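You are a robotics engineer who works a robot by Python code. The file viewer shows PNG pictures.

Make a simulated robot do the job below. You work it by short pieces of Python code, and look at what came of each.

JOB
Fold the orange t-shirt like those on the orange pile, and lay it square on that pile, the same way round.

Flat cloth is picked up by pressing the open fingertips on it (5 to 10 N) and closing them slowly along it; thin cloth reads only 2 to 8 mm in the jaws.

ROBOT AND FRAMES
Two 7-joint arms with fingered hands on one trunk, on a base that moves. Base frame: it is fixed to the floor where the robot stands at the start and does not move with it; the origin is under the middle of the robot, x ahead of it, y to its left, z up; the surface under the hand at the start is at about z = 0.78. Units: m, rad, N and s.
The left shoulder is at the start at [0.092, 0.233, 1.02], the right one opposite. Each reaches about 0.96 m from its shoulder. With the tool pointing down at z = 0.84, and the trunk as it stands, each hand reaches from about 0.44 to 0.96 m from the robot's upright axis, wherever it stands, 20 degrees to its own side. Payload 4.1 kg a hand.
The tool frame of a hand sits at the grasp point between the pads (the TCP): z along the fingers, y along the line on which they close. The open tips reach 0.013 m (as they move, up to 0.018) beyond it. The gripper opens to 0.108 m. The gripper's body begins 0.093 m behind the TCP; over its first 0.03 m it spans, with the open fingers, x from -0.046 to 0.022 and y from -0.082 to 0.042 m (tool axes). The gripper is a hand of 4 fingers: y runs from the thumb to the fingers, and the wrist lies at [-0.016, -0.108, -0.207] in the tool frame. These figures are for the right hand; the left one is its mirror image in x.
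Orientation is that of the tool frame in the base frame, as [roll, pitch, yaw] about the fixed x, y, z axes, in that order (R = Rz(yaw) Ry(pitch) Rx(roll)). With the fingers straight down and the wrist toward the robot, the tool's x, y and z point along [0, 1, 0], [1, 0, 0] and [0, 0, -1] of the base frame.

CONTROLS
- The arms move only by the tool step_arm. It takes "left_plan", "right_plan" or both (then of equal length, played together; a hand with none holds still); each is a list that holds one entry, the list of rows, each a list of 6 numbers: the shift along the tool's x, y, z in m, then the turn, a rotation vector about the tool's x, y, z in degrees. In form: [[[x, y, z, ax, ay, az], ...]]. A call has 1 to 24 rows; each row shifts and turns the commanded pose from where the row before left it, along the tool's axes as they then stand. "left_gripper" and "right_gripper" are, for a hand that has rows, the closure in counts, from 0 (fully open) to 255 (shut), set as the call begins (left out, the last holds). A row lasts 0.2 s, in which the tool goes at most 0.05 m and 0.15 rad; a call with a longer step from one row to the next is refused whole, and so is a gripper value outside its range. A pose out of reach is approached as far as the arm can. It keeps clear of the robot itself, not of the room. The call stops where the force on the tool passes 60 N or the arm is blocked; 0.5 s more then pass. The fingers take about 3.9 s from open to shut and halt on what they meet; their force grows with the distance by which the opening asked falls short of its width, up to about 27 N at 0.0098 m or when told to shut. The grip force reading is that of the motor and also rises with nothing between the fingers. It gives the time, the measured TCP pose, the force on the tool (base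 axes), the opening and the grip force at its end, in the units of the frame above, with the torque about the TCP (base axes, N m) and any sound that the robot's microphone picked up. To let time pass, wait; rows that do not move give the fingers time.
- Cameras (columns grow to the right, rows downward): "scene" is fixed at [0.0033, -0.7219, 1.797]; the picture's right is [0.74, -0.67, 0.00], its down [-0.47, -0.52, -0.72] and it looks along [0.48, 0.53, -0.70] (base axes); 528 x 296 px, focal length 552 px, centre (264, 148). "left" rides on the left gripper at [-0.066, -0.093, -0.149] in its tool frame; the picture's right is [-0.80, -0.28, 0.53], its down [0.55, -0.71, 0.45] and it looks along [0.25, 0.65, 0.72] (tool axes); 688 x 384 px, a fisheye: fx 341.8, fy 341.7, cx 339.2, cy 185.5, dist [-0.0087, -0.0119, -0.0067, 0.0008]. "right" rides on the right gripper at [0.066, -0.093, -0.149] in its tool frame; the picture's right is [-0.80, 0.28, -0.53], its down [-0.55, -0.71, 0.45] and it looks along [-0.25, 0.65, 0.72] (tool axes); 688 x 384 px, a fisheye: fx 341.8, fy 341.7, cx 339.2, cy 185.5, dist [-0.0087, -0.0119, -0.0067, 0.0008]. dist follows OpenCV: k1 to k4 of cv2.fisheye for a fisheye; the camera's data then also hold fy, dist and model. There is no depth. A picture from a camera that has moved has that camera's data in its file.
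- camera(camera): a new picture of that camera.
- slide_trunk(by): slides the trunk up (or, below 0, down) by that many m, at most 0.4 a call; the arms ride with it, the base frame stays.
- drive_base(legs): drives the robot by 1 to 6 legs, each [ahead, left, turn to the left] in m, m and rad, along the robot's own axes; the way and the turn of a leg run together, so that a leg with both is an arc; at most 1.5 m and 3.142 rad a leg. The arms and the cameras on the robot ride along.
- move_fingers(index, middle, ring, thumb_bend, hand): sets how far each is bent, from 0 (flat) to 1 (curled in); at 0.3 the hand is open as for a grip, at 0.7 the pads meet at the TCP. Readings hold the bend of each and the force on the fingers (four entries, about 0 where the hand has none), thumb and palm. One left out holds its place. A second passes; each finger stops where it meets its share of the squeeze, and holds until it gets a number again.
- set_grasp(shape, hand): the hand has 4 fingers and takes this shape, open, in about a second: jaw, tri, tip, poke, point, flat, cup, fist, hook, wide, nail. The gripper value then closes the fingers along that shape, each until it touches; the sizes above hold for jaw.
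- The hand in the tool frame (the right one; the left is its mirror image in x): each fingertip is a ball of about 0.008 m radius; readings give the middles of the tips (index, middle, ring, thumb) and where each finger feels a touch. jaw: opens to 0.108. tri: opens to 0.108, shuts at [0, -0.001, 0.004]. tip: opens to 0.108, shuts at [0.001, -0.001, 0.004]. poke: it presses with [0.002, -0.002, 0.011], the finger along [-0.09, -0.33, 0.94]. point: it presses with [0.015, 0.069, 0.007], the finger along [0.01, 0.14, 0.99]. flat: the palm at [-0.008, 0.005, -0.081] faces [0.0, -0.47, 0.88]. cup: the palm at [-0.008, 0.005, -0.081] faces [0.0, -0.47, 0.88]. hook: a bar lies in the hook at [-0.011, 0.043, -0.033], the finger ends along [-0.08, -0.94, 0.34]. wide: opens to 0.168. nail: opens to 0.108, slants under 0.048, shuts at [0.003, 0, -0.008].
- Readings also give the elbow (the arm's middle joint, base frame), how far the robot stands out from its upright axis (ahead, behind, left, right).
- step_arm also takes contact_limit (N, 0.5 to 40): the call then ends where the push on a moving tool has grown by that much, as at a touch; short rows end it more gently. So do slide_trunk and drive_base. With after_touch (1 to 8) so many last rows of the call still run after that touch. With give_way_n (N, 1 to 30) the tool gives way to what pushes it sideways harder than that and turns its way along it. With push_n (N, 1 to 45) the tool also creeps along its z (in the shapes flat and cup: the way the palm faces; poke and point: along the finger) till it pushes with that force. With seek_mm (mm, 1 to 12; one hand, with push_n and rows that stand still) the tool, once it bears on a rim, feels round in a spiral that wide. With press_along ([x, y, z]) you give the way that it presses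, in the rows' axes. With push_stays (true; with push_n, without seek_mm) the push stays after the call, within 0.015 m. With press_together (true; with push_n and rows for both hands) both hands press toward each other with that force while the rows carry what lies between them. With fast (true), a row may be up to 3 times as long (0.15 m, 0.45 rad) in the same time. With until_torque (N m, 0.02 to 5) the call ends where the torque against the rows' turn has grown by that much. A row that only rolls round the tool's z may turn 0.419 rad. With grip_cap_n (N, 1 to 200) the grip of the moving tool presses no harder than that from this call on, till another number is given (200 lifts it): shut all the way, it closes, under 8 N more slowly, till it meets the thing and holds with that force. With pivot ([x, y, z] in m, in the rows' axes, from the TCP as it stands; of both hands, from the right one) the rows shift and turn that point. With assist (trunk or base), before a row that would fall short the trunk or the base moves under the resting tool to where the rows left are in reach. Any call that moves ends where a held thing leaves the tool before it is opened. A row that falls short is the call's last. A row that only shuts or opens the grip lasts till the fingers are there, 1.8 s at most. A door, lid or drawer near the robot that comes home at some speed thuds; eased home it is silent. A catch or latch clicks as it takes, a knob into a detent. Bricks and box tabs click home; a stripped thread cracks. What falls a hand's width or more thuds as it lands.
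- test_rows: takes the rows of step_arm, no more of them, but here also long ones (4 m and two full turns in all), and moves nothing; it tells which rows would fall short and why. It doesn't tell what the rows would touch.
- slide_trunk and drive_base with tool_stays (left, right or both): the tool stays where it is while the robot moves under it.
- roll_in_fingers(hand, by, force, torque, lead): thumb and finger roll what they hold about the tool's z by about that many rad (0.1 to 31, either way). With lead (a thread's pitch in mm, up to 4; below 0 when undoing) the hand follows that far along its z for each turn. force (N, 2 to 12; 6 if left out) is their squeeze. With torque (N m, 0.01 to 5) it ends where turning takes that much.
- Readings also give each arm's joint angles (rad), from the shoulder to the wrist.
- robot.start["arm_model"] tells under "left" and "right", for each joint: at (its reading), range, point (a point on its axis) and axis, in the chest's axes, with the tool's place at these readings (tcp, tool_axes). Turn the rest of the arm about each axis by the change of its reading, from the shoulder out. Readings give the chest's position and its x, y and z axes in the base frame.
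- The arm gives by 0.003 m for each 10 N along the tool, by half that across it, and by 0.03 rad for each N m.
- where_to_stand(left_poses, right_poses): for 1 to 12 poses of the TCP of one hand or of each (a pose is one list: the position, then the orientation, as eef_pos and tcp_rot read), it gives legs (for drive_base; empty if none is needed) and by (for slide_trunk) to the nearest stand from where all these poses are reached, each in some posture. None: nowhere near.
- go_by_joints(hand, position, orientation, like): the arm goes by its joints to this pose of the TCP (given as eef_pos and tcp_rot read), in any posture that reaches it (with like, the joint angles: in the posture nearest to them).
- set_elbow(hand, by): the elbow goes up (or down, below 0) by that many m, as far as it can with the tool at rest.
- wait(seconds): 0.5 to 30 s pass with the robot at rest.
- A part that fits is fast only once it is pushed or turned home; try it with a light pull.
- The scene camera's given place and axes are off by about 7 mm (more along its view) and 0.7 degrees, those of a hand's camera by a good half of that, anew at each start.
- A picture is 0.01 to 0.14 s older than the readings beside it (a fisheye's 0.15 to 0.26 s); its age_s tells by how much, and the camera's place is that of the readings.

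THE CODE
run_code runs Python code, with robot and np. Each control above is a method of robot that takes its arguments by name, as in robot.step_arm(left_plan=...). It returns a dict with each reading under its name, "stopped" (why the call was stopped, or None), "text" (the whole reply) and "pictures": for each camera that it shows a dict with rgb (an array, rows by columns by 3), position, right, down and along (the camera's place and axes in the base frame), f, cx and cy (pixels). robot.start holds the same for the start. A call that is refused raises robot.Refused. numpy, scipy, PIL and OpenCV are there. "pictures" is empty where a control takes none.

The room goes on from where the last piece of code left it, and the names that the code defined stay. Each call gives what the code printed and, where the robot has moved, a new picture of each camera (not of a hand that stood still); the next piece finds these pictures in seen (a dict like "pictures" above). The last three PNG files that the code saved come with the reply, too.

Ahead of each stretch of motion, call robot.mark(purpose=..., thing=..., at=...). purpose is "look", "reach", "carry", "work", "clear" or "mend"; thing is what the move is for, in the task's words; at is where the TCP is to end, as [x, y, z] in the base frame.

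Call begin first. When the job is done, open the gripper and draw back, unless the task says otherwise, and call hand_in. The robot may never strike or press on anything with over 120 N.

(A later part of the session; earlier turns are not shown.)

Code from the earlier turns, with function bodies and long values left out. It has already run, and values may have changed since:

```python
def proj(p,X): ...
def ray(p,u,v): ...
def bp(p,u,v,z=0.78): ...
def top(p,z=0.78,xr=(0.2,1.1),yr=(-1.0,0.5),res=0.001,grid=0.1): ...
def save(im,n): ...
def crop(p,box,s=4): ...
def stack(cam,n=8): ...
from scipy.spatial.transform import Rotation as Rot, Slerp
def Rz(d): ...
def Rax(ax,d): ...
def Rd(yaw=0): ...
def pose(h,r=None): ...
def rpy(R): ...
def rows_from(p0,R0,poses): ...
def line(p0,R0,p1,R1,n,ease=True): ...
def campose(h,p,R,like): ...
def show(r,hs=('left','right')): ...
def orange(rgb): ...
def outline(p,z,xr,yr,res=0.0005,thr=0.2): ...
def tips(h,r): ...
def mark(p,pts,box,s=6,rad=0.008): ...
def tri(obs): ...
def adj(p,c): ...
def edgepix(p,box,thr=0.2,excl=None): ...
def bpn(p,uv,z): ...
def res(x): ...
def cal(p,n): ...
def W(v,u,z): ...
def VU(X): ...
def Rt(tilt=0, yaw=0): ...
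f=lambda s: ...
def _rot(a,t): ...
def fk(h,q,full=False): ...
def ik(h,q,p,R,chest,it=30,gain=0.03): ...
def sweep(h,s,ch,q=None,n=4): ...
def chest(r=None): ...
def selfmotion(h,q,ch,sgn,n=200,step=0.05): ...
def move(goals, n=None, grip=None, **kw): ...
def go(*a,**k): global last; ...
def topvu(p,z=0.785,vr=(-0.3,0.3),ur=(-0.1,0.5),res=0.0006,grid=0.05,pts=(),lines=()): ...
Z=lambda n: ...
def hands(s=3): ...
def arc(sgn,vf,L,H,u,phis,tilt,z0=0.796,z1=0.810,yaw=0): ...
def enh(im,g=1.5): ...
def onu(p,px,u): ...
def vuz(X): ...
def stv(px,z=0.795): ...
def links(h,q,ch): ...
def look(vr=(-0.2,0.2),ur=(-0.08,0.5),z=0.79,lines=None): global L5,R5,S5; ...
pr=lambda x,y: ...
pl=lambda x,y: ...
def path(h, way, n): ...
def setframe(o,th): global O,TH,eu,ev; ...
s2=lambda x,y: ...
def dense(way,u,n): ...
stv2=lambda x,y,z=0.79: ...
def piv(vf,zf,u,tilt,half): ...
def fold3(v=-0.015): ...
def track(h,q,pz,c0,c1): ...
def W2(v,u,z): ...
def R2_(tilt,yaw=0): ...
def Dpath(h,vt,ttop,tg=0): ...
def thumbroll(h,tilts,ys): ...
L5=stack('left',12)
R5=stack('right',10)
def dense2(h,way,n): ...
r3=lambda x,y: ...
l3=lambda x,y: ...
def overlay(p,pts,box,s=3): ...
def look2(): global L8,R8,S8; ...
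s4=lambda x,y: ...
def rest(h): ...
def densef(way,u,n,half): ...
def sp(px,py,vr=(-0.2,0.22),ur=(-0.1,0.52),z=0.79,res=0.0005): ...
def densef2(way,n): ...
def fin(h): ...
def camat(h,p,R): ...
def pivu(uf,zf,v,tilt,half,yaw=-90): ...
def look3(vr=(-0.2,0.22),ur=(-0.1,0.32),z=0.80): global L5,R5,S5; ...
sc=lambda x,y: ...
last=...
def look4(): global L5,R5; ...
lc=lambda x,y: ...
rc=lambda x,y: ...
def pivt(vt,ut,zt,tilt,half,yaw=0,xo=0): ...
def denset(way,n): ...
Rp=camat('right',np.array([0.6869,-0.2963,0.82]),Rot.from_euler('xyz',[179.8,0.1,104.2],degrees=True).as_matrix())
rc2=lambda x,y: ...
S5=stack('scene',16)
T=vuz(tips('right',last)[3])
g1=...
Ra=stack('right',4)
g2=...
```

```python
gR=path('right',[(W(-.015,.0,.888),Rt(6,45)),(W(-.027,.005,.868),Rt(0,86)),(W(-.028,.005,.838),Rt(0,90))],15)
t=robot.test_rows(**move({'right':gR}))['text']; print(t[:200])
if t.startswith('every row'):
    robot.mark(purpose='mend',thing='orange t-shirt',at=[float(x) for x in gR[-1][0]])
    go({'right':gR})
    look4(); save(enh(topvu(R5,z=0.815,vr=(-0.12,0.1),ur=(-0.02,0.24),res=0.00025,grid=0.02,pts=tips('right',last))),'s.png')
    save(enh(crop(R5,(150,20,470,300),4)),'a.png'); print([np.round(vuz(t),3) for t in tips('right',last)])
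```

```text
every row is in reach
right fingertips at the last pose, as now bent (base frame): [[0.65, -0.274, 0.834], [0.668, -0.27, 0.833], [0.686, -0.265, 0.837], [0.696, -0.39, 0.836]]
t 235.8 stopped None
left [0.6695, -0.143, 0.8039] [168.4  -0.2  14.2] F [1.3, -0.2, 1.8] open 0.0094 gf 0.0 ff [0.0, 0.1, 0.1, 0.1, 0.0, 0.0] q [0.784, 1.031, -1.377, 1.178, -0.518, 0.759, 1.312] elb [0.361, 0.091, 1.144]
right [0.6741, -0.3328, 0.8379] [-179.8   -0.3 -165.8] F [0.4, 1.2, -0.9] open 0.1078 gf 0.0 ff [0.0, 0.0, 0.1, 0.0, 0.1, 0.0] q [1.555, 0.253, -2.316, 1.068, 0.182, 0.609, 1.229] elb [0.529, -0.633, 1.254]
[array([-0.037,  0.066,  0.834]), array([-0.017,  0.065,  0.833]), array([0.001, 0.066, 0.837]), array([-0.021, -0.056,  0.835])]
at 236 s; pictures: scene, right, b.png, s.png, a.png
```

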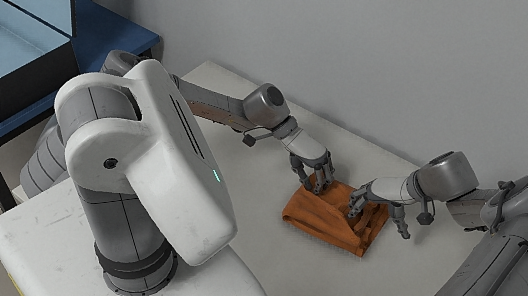

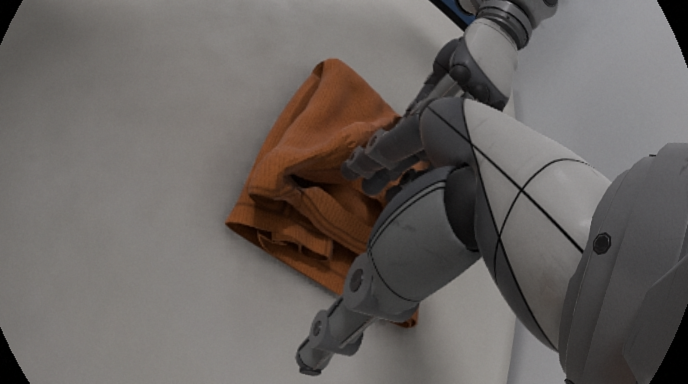

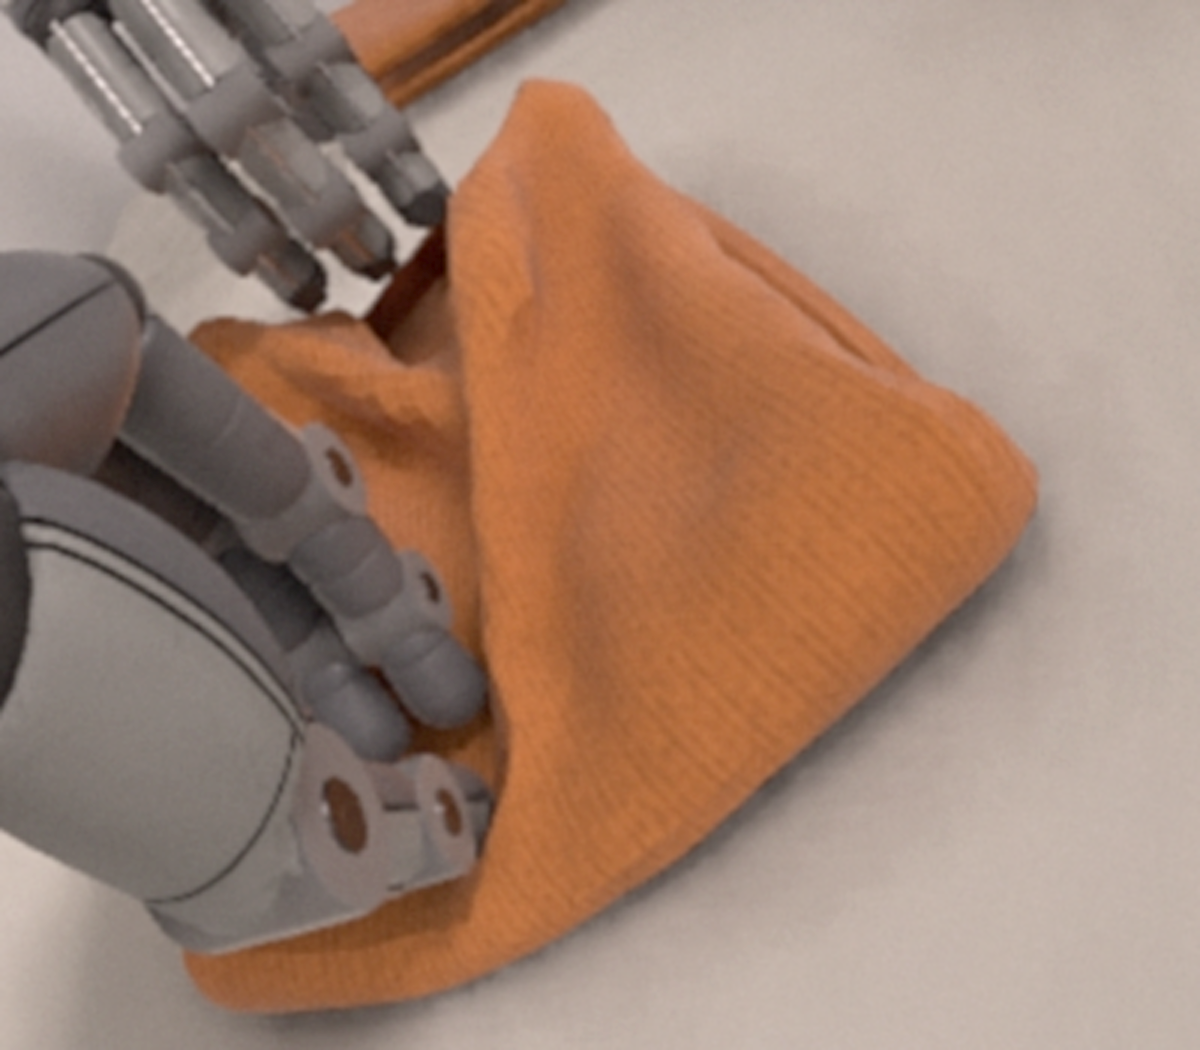

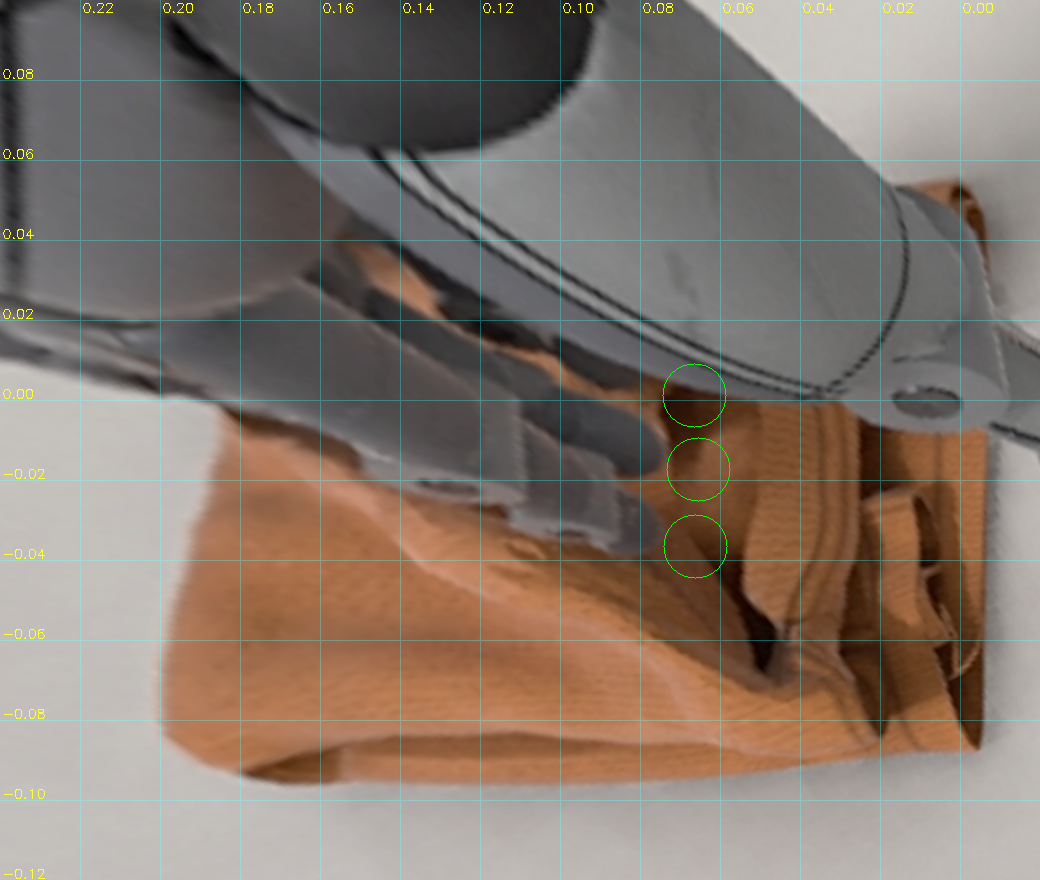

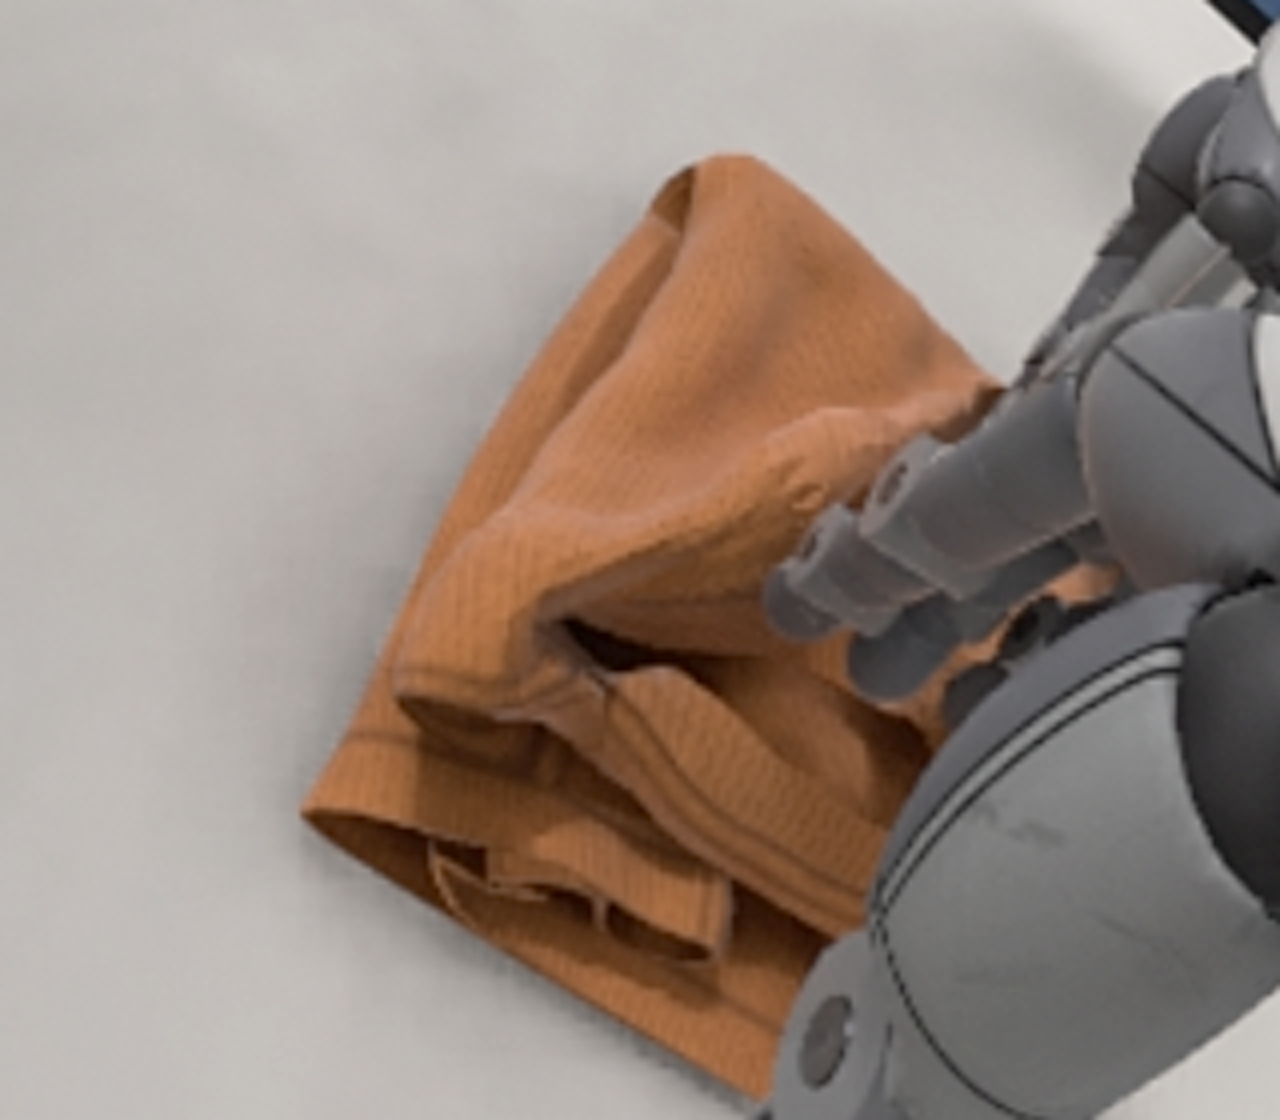

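```python
a=vuz(pose('right')[0])
gR=dense2('right',[(a[0],a[1],a[2],0,90),(-.028,.005,.822,0,90),(-.028,.002,.811,0,90),(-.028,-.012,.810,0,90),(-.028,-.028,.810,0,90),(-.028,-.042,.811,0,90)],14)
robot.mark(purpose='mend',thing='orange t-shirt',at=[float(x) for x in gR[-1][0]])
go({'right':gR})
look4(); save(enh(crop(R5,(150,20,470,300),4)),'a.png'); print([np.round(vuz(t),3) for t in tips('right',last)])
S5=stack('scene',12); save(enh(crop(S5,(275,165,405,265),9)),'s.png')
```

```text
t 238.9 stopped None
left [0.6696, -0.1429, 0.804] [168.4  -0.2  14.2] F [1.3, -0.2, 1.8] open 0.0094 gf 0.5 ff [0.0, 0.1, 0.0, 0.0, 0.1, 0.0] q [0.784, 1.031, -1.377, 1.178, -0.517, 0.761, 1.311] elb [0.361, 0.091, 1.144]
right [0.6852, -0.3772, 0.8112] [ 179.9    0.1 -165.8] F [1.0, 1.9, 0.1] open 0.1078 gf 0.0 ff [0.0, 0.1, 0.1, 0.0, 0.0, 0.0] q [1.466, 0.314, -2.281, 1.018, 0.105, 0.646, 1.187] elb [0.527, -0.665, 1.227]
[array([-0.037,  0.021,  0.807]), array([-0.017,  0.02 ,  0.808]), array([0.001, 0.021, 0.81 ]), array([-0.021, -0.102,  0.808])]
at 239 s; pictures: scene, right, b.png, a.png, s.png
```

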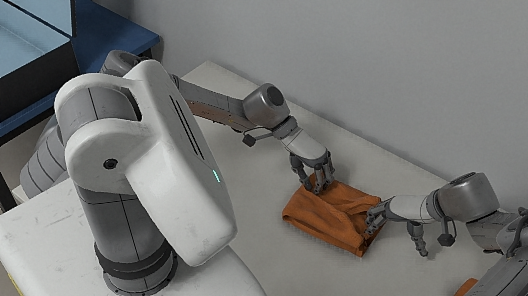

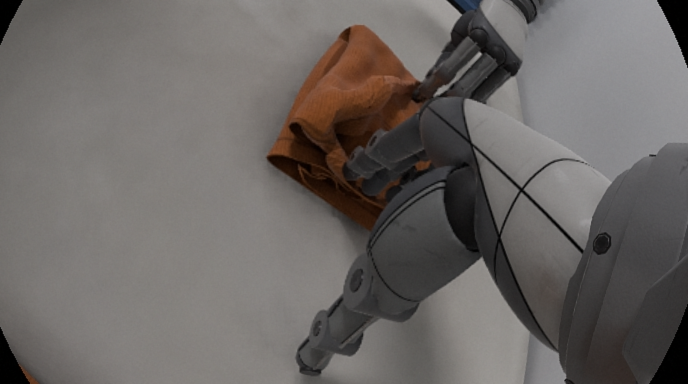

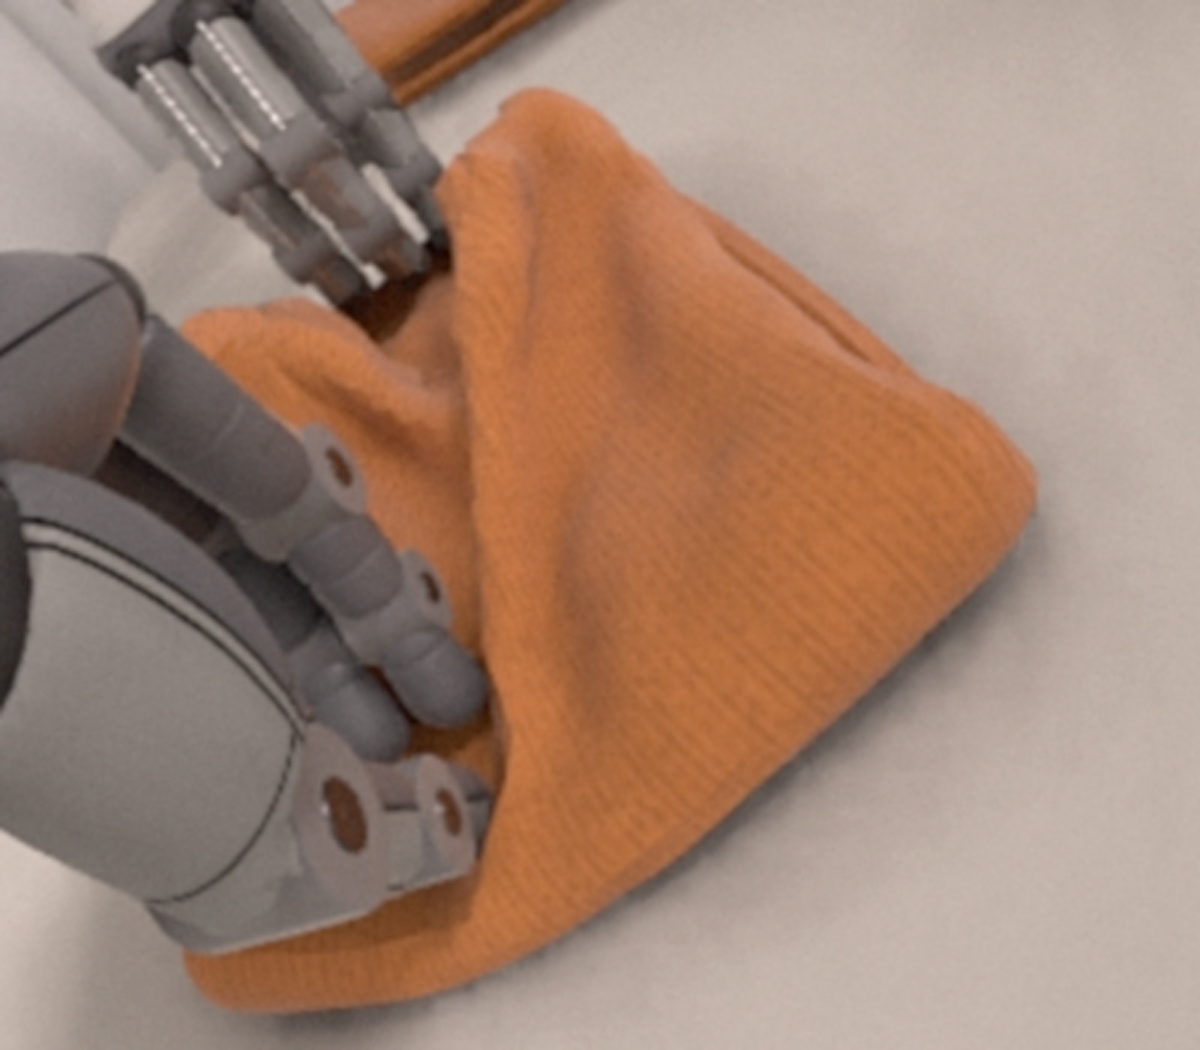

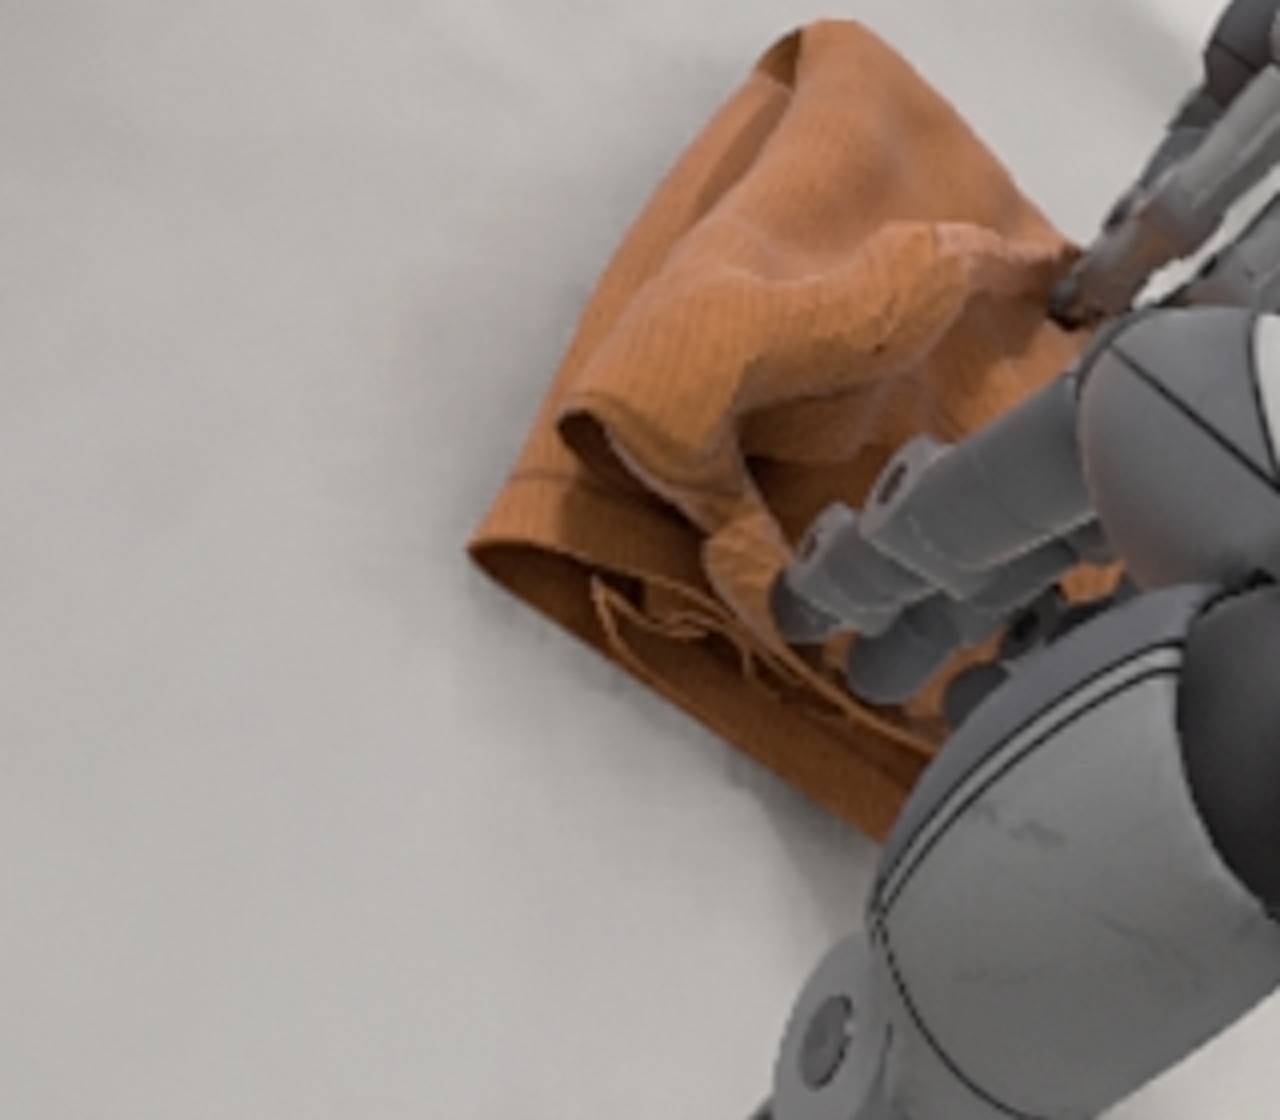

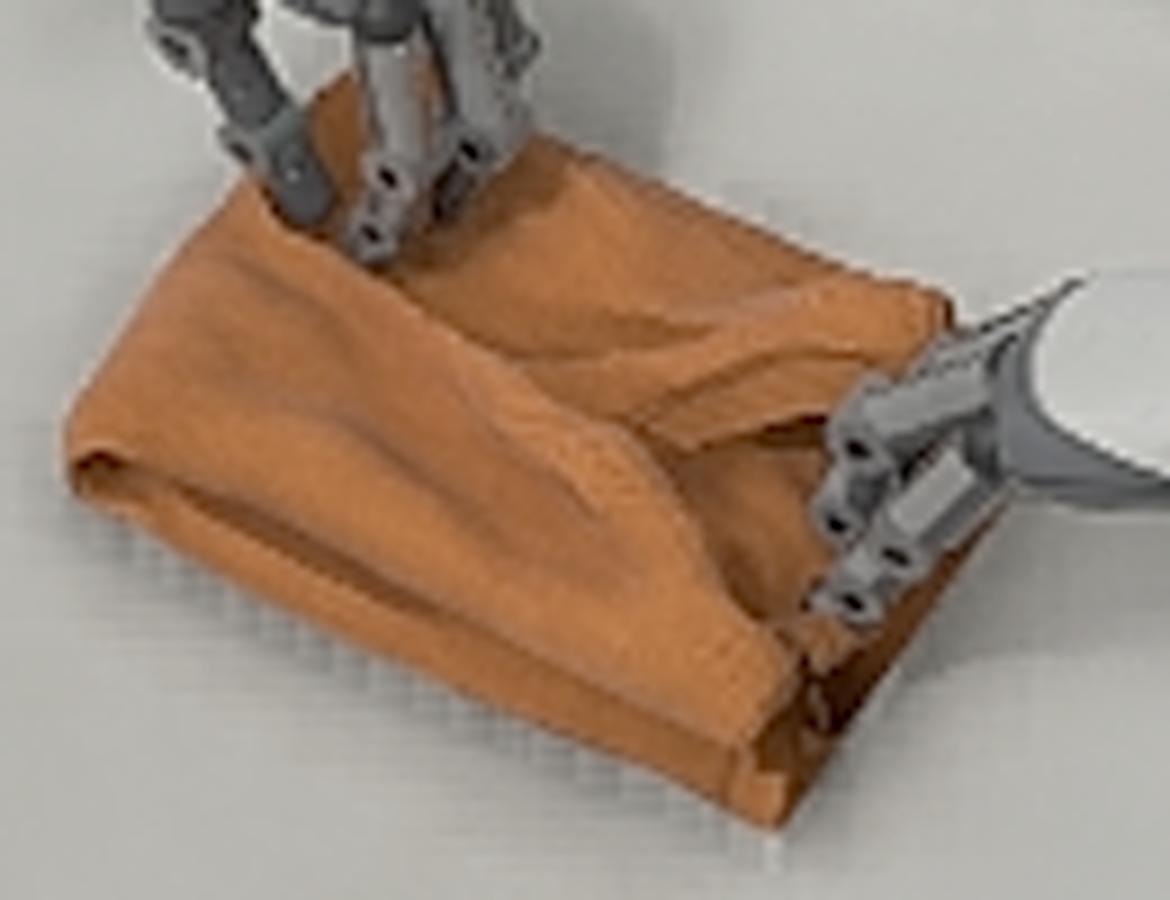

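```python
a=vuz(pose('right')[0])
gR=dense2('right',[(a[0],a[1],a[2],0,90),(-.028,-.056,.812,0,90),(-.028,-.07,.813,0,90),(-.028,-.084,.817,0,90),(-.022,-.094,.85,0,90)],10)
robot.mark(purpose='mend',thing='orange t-shirt',at=[float(x) for x in gR[-1][0]])
go({'right':gR})
look4(); save(enh(crop(R5,(220,0,470,220),5)),'a.png')
S5=stack('scene',12); save(enh(crop(S5,(275,165,405,265),9)),'s.png')
```

```text
t 241.4 stopped None
left [0.6695, -0.1428, 0.804] [168.4  -0.2  14.2] F [1.3, -0.2, 1.7] open 0.0094 gf 0.9 ff [0.0, 0.0, 0.0, 0.1, 0.0, 0.0] q [0.784, 1.031, -1.377, 1.178, -0.517, 0.761, 1.311] elb [0.361, 0.091, 1.144]
right [0.703, -0.4262, 0.8508] [ 179.9    0.1 -165.8] F [0.9, 0.3, -1.9] open 0.1078 gf 0.0 ff [0.0, 0.1, 0.1, 0.0, 0.0, 0.0] q [1.518, 0.435, -2.276, 1.087, 0.075, 0.703, 1.176] elb [0.529, -0.702, 1.261]
at 241 s; pictures: scene, right, b.png, a.png, s.png
```

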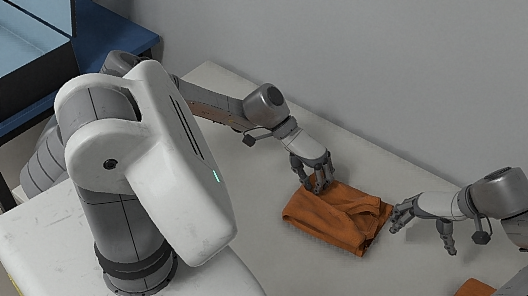

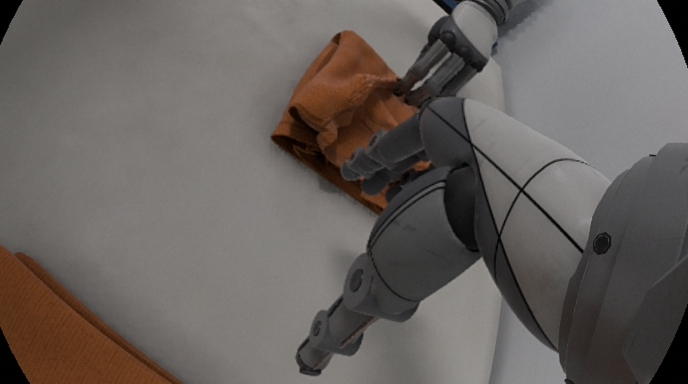

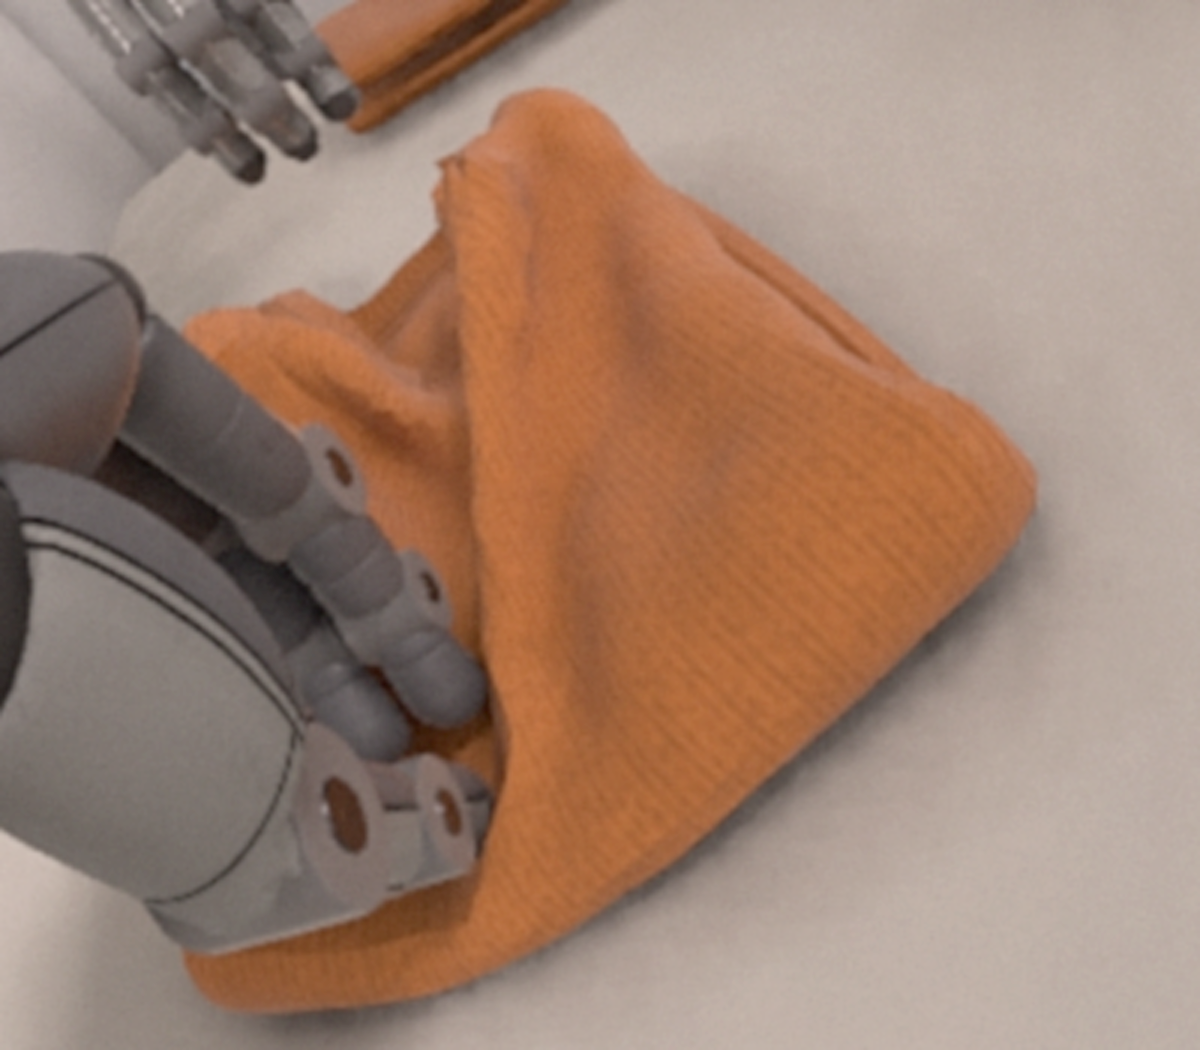

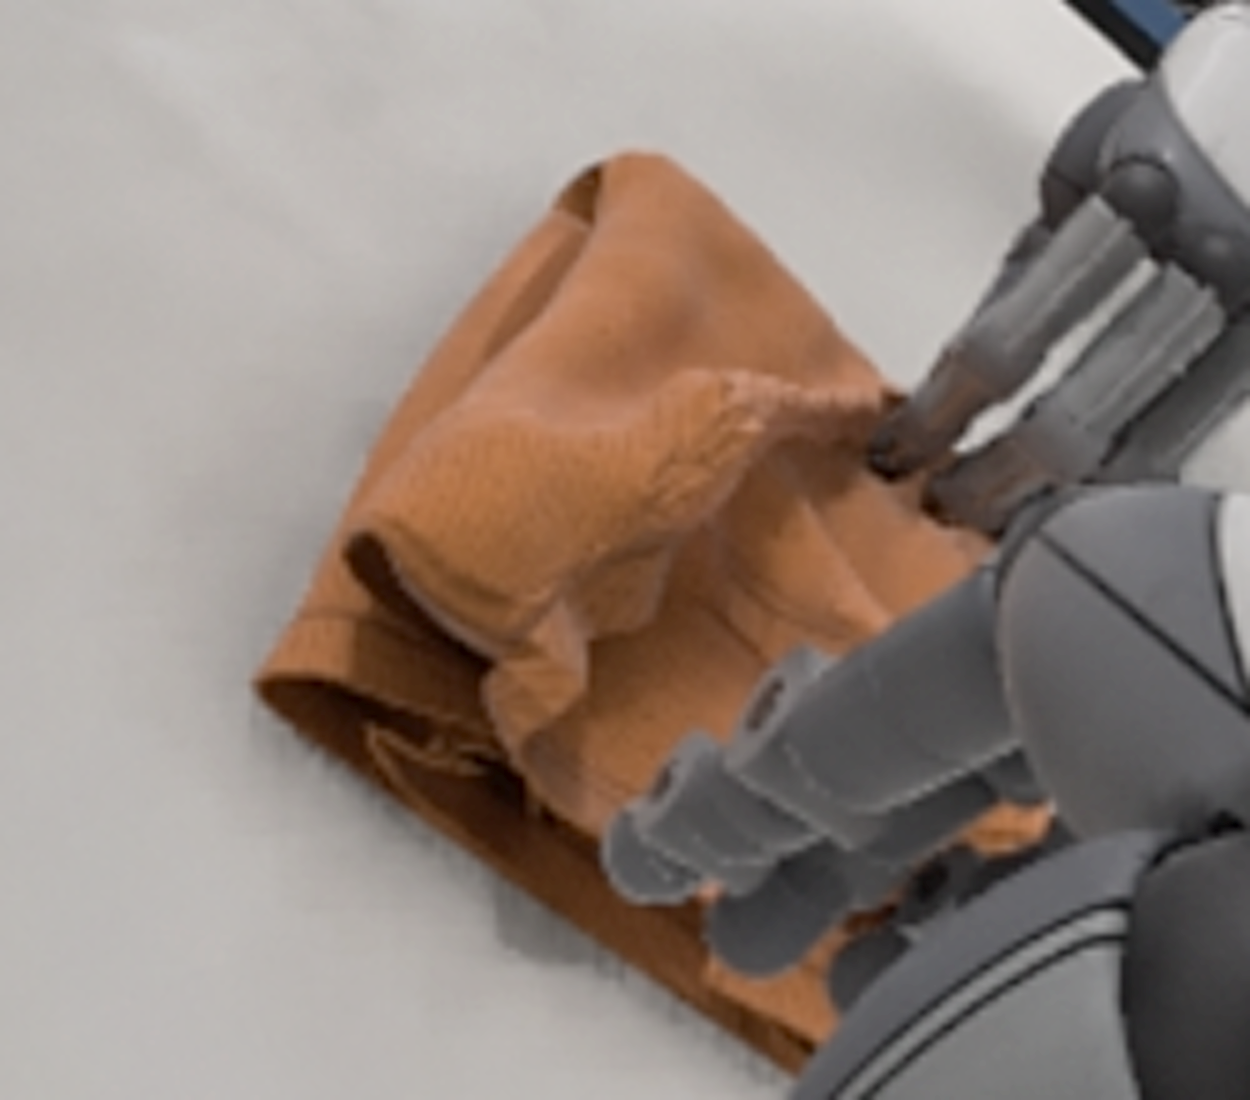

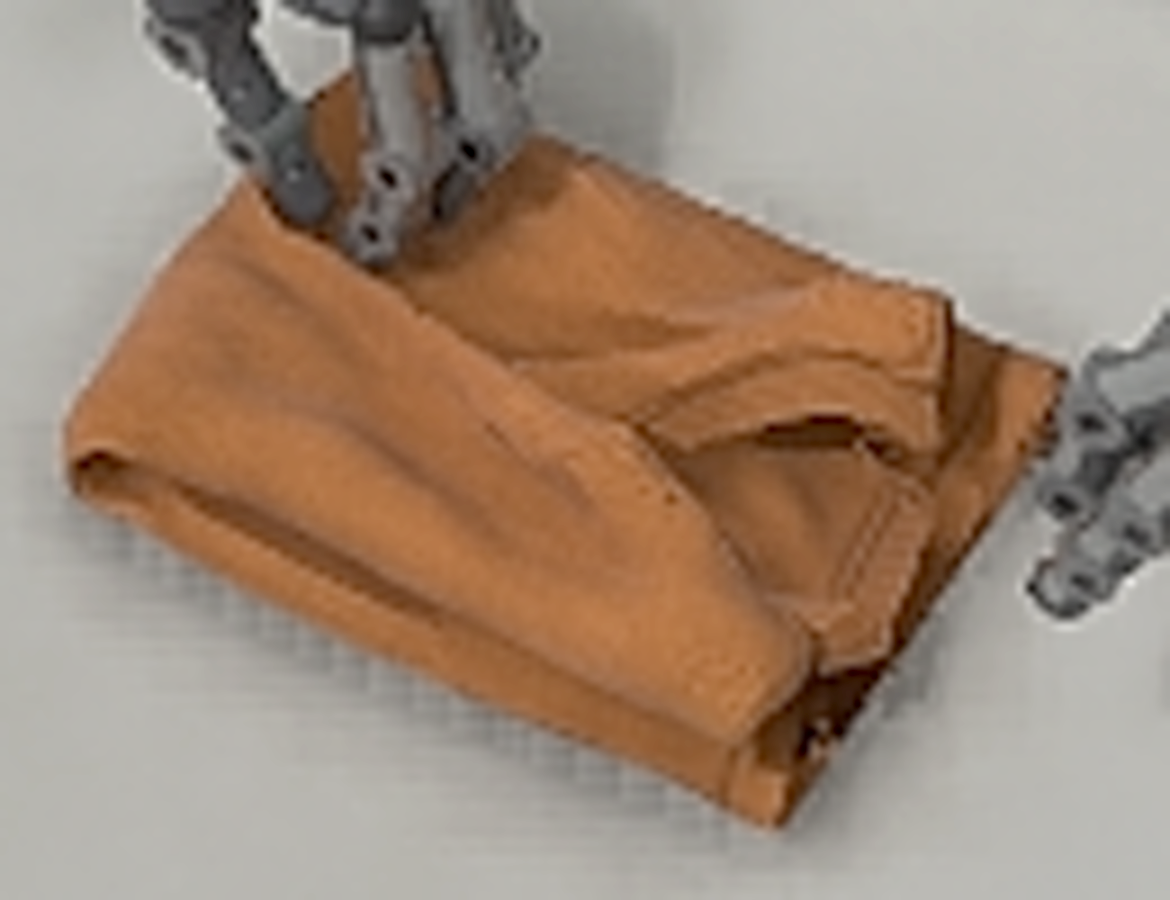

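```python
S5=stack('scene',24); Sc=cal(S5,'scene')
sc=lambda x,y:(275+x/9-.5,165+y/9-.5); rc=lambda x,y:(220+x/5-.5,y/5-.5); lc=lambda x,y:(200+x/3-.5,y/3-.5)
for name,obs in [('near sh corner',[(Sc,sc(738,745)),(R5,rc(348,548))]),('near hem',[(Sc,sc(778,825)),(R5,rc(255,686))]),('near neck',[(Sc,sc(812,650)),(R5,rc(510,645))]),('ridge top',[(Sc,sc(625,430)),(R5,rc(735,385))]),('far corner',[(Sc,sc(945,298)),(L5,lc(190,325))]),('far neck tip',[(Sc,sc(935,445)),(L5,lc(300,290))]),('fold near',[(Sc,sc(72,450)),(L5,lc(1035,480)),(R5,rc(612,160))]),('near sh corner L',[(Sc,sc(738,745)),(L5,lc(590,100))])]:
    r=tri(obs); print(name,vuz(r[0]).round(3),r[1:])
save(enh(topvu(Sc,z=0.815,vr=(-0.14,0.12),ur=(-0.04,0.25),res=0.00025,grid=0.02)),'s.png')
```

```text
near sh corner [-0.087  0.019  0.813] ([array([0. , 0.3]), array([ 0.6, -0.1])],)
near hem [-0.086  0.006  0.789] ([array([0.1, 0.5]), array([ 1.2, -0.4])],)
near neck [-0.057  0.015  0.82 ] ([array([0. , 0.3]), array([ 0.8, -0.1])],)
ridge top [-0.048  0.075  0.849] ([array([-0.2,  1.4]), array([ 3.5, -0.2])],)
far corner [0.038 0.03  0.845] ([array([-0.3,  0.8]), array([-2.3,  0.1])],)
far neck tip [0.01  0.017 0.827] ([array([-0.4,  0.7]), array([-1.8,  0.1])],)
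fold near [-0.095  0.207  0.803] ([array([-1.7,  0.5]), array([-12.3,   2.4]), array([-1.4, -1.5])],)
near sh corner L [-0.095  0.018  0.822] ([array([-0.8,  0.8]), array([-2.7,  0. ])],)
at 241 s; pictures: s.png
```

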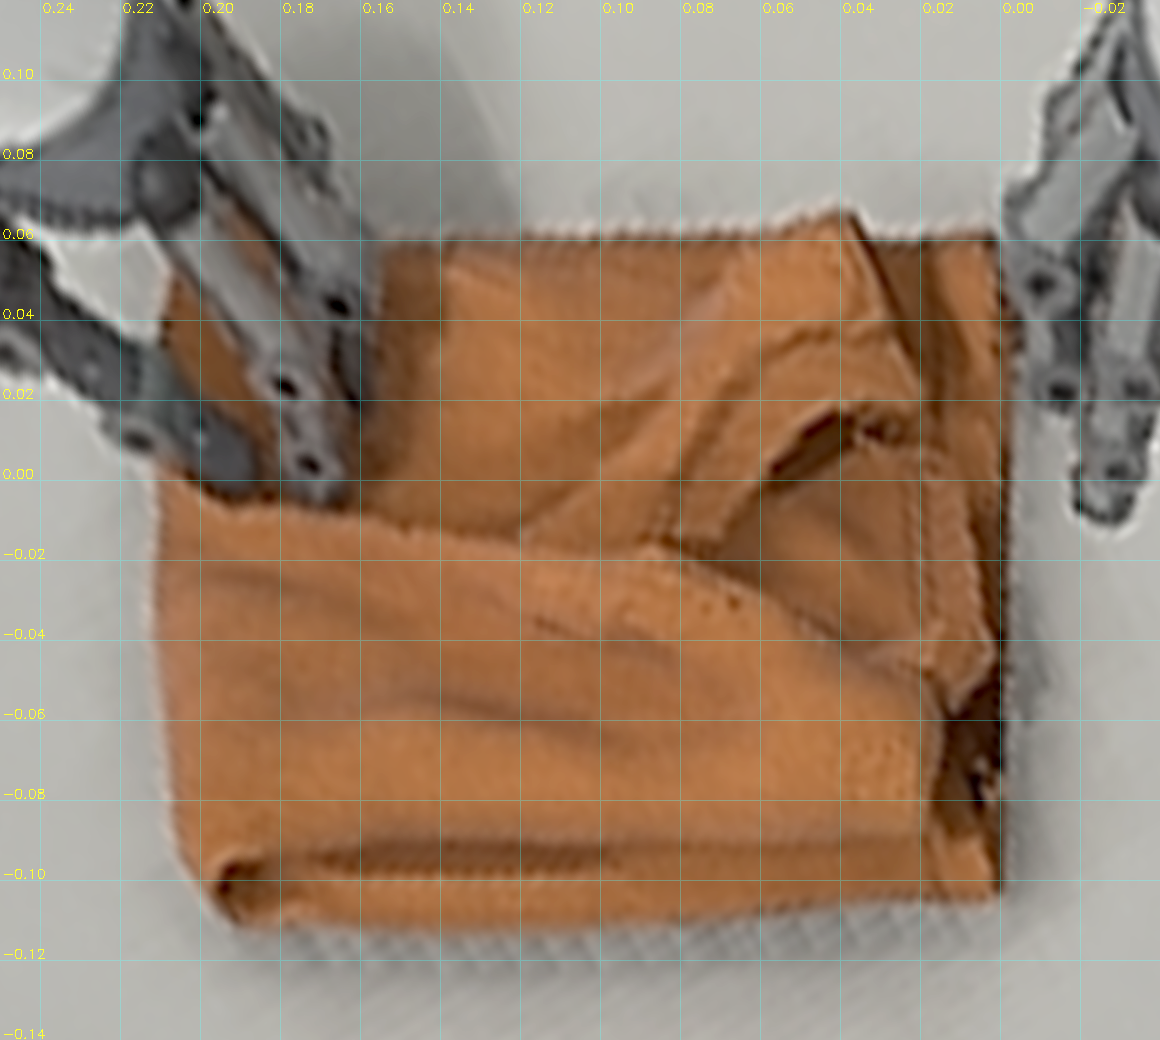

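```python
a=vuz(pose('right')[0])
gR=dense2('right',[(a[0],a[1],a[2],0,90),(-.03,-.045,.856,0,90),(-.034,-.02,.84,0,90),(-.033,-.016,.813,0,90),(-.014,-.017,.811,0,90),(.006,-.021,.811,0,90),(.024,-.027,.811,0,90)],18)
robot.mark(purpose='mend',thing='orange t-shirt',at=[float(x) for x in gR[-1][0]])
go({'right':gR})
look4(); save(enh(crop(R5,(150,20,470,300),4)),'a.png'); print([np.round(vuz(t),3) for t in tips('right',last)])
S5=stack('scene',12); save(enh(crop(S5,(275,165,405,265),9)),'s.png')
```

```text
t 245.9 stopped None
left [0.6696, -0.143, 0.8041] [168.4  -0.2  14.2] F [1.0, 0.3, 1.1] open 0.0094 gf 0.4 ff [0.0, 0.0, 0.1, 0.1, 0.0, 0.0] q [0.784, 1.031, -1.377, 1.178, -0.517, 0.759, 1.311] elb [0.361, 0.091, 1.144]
right [0.7314, -0.3503, 0.8105] [-179.9    0.  -165.8] F [1.9, 0.6, -1.1] open 0.1078 gf 0.0 ff [0.0, 0.0, 0.0, 0.0, 0.0, 0.1] q [1.34, 0.134, -2.21, 0.504, -0.024, 0.941, 1.299] elb [0.507, -0.612, 1.164]
[array([0.015, 0.035, 0.807]), array([0.035, 0.035, 0.807]), array([0.051, 0.035, 0.809]), array([ 0.03 , -0.087,  0.808])]
at 246 s; pictures: scene, right, b.png, a.png, s.png
```

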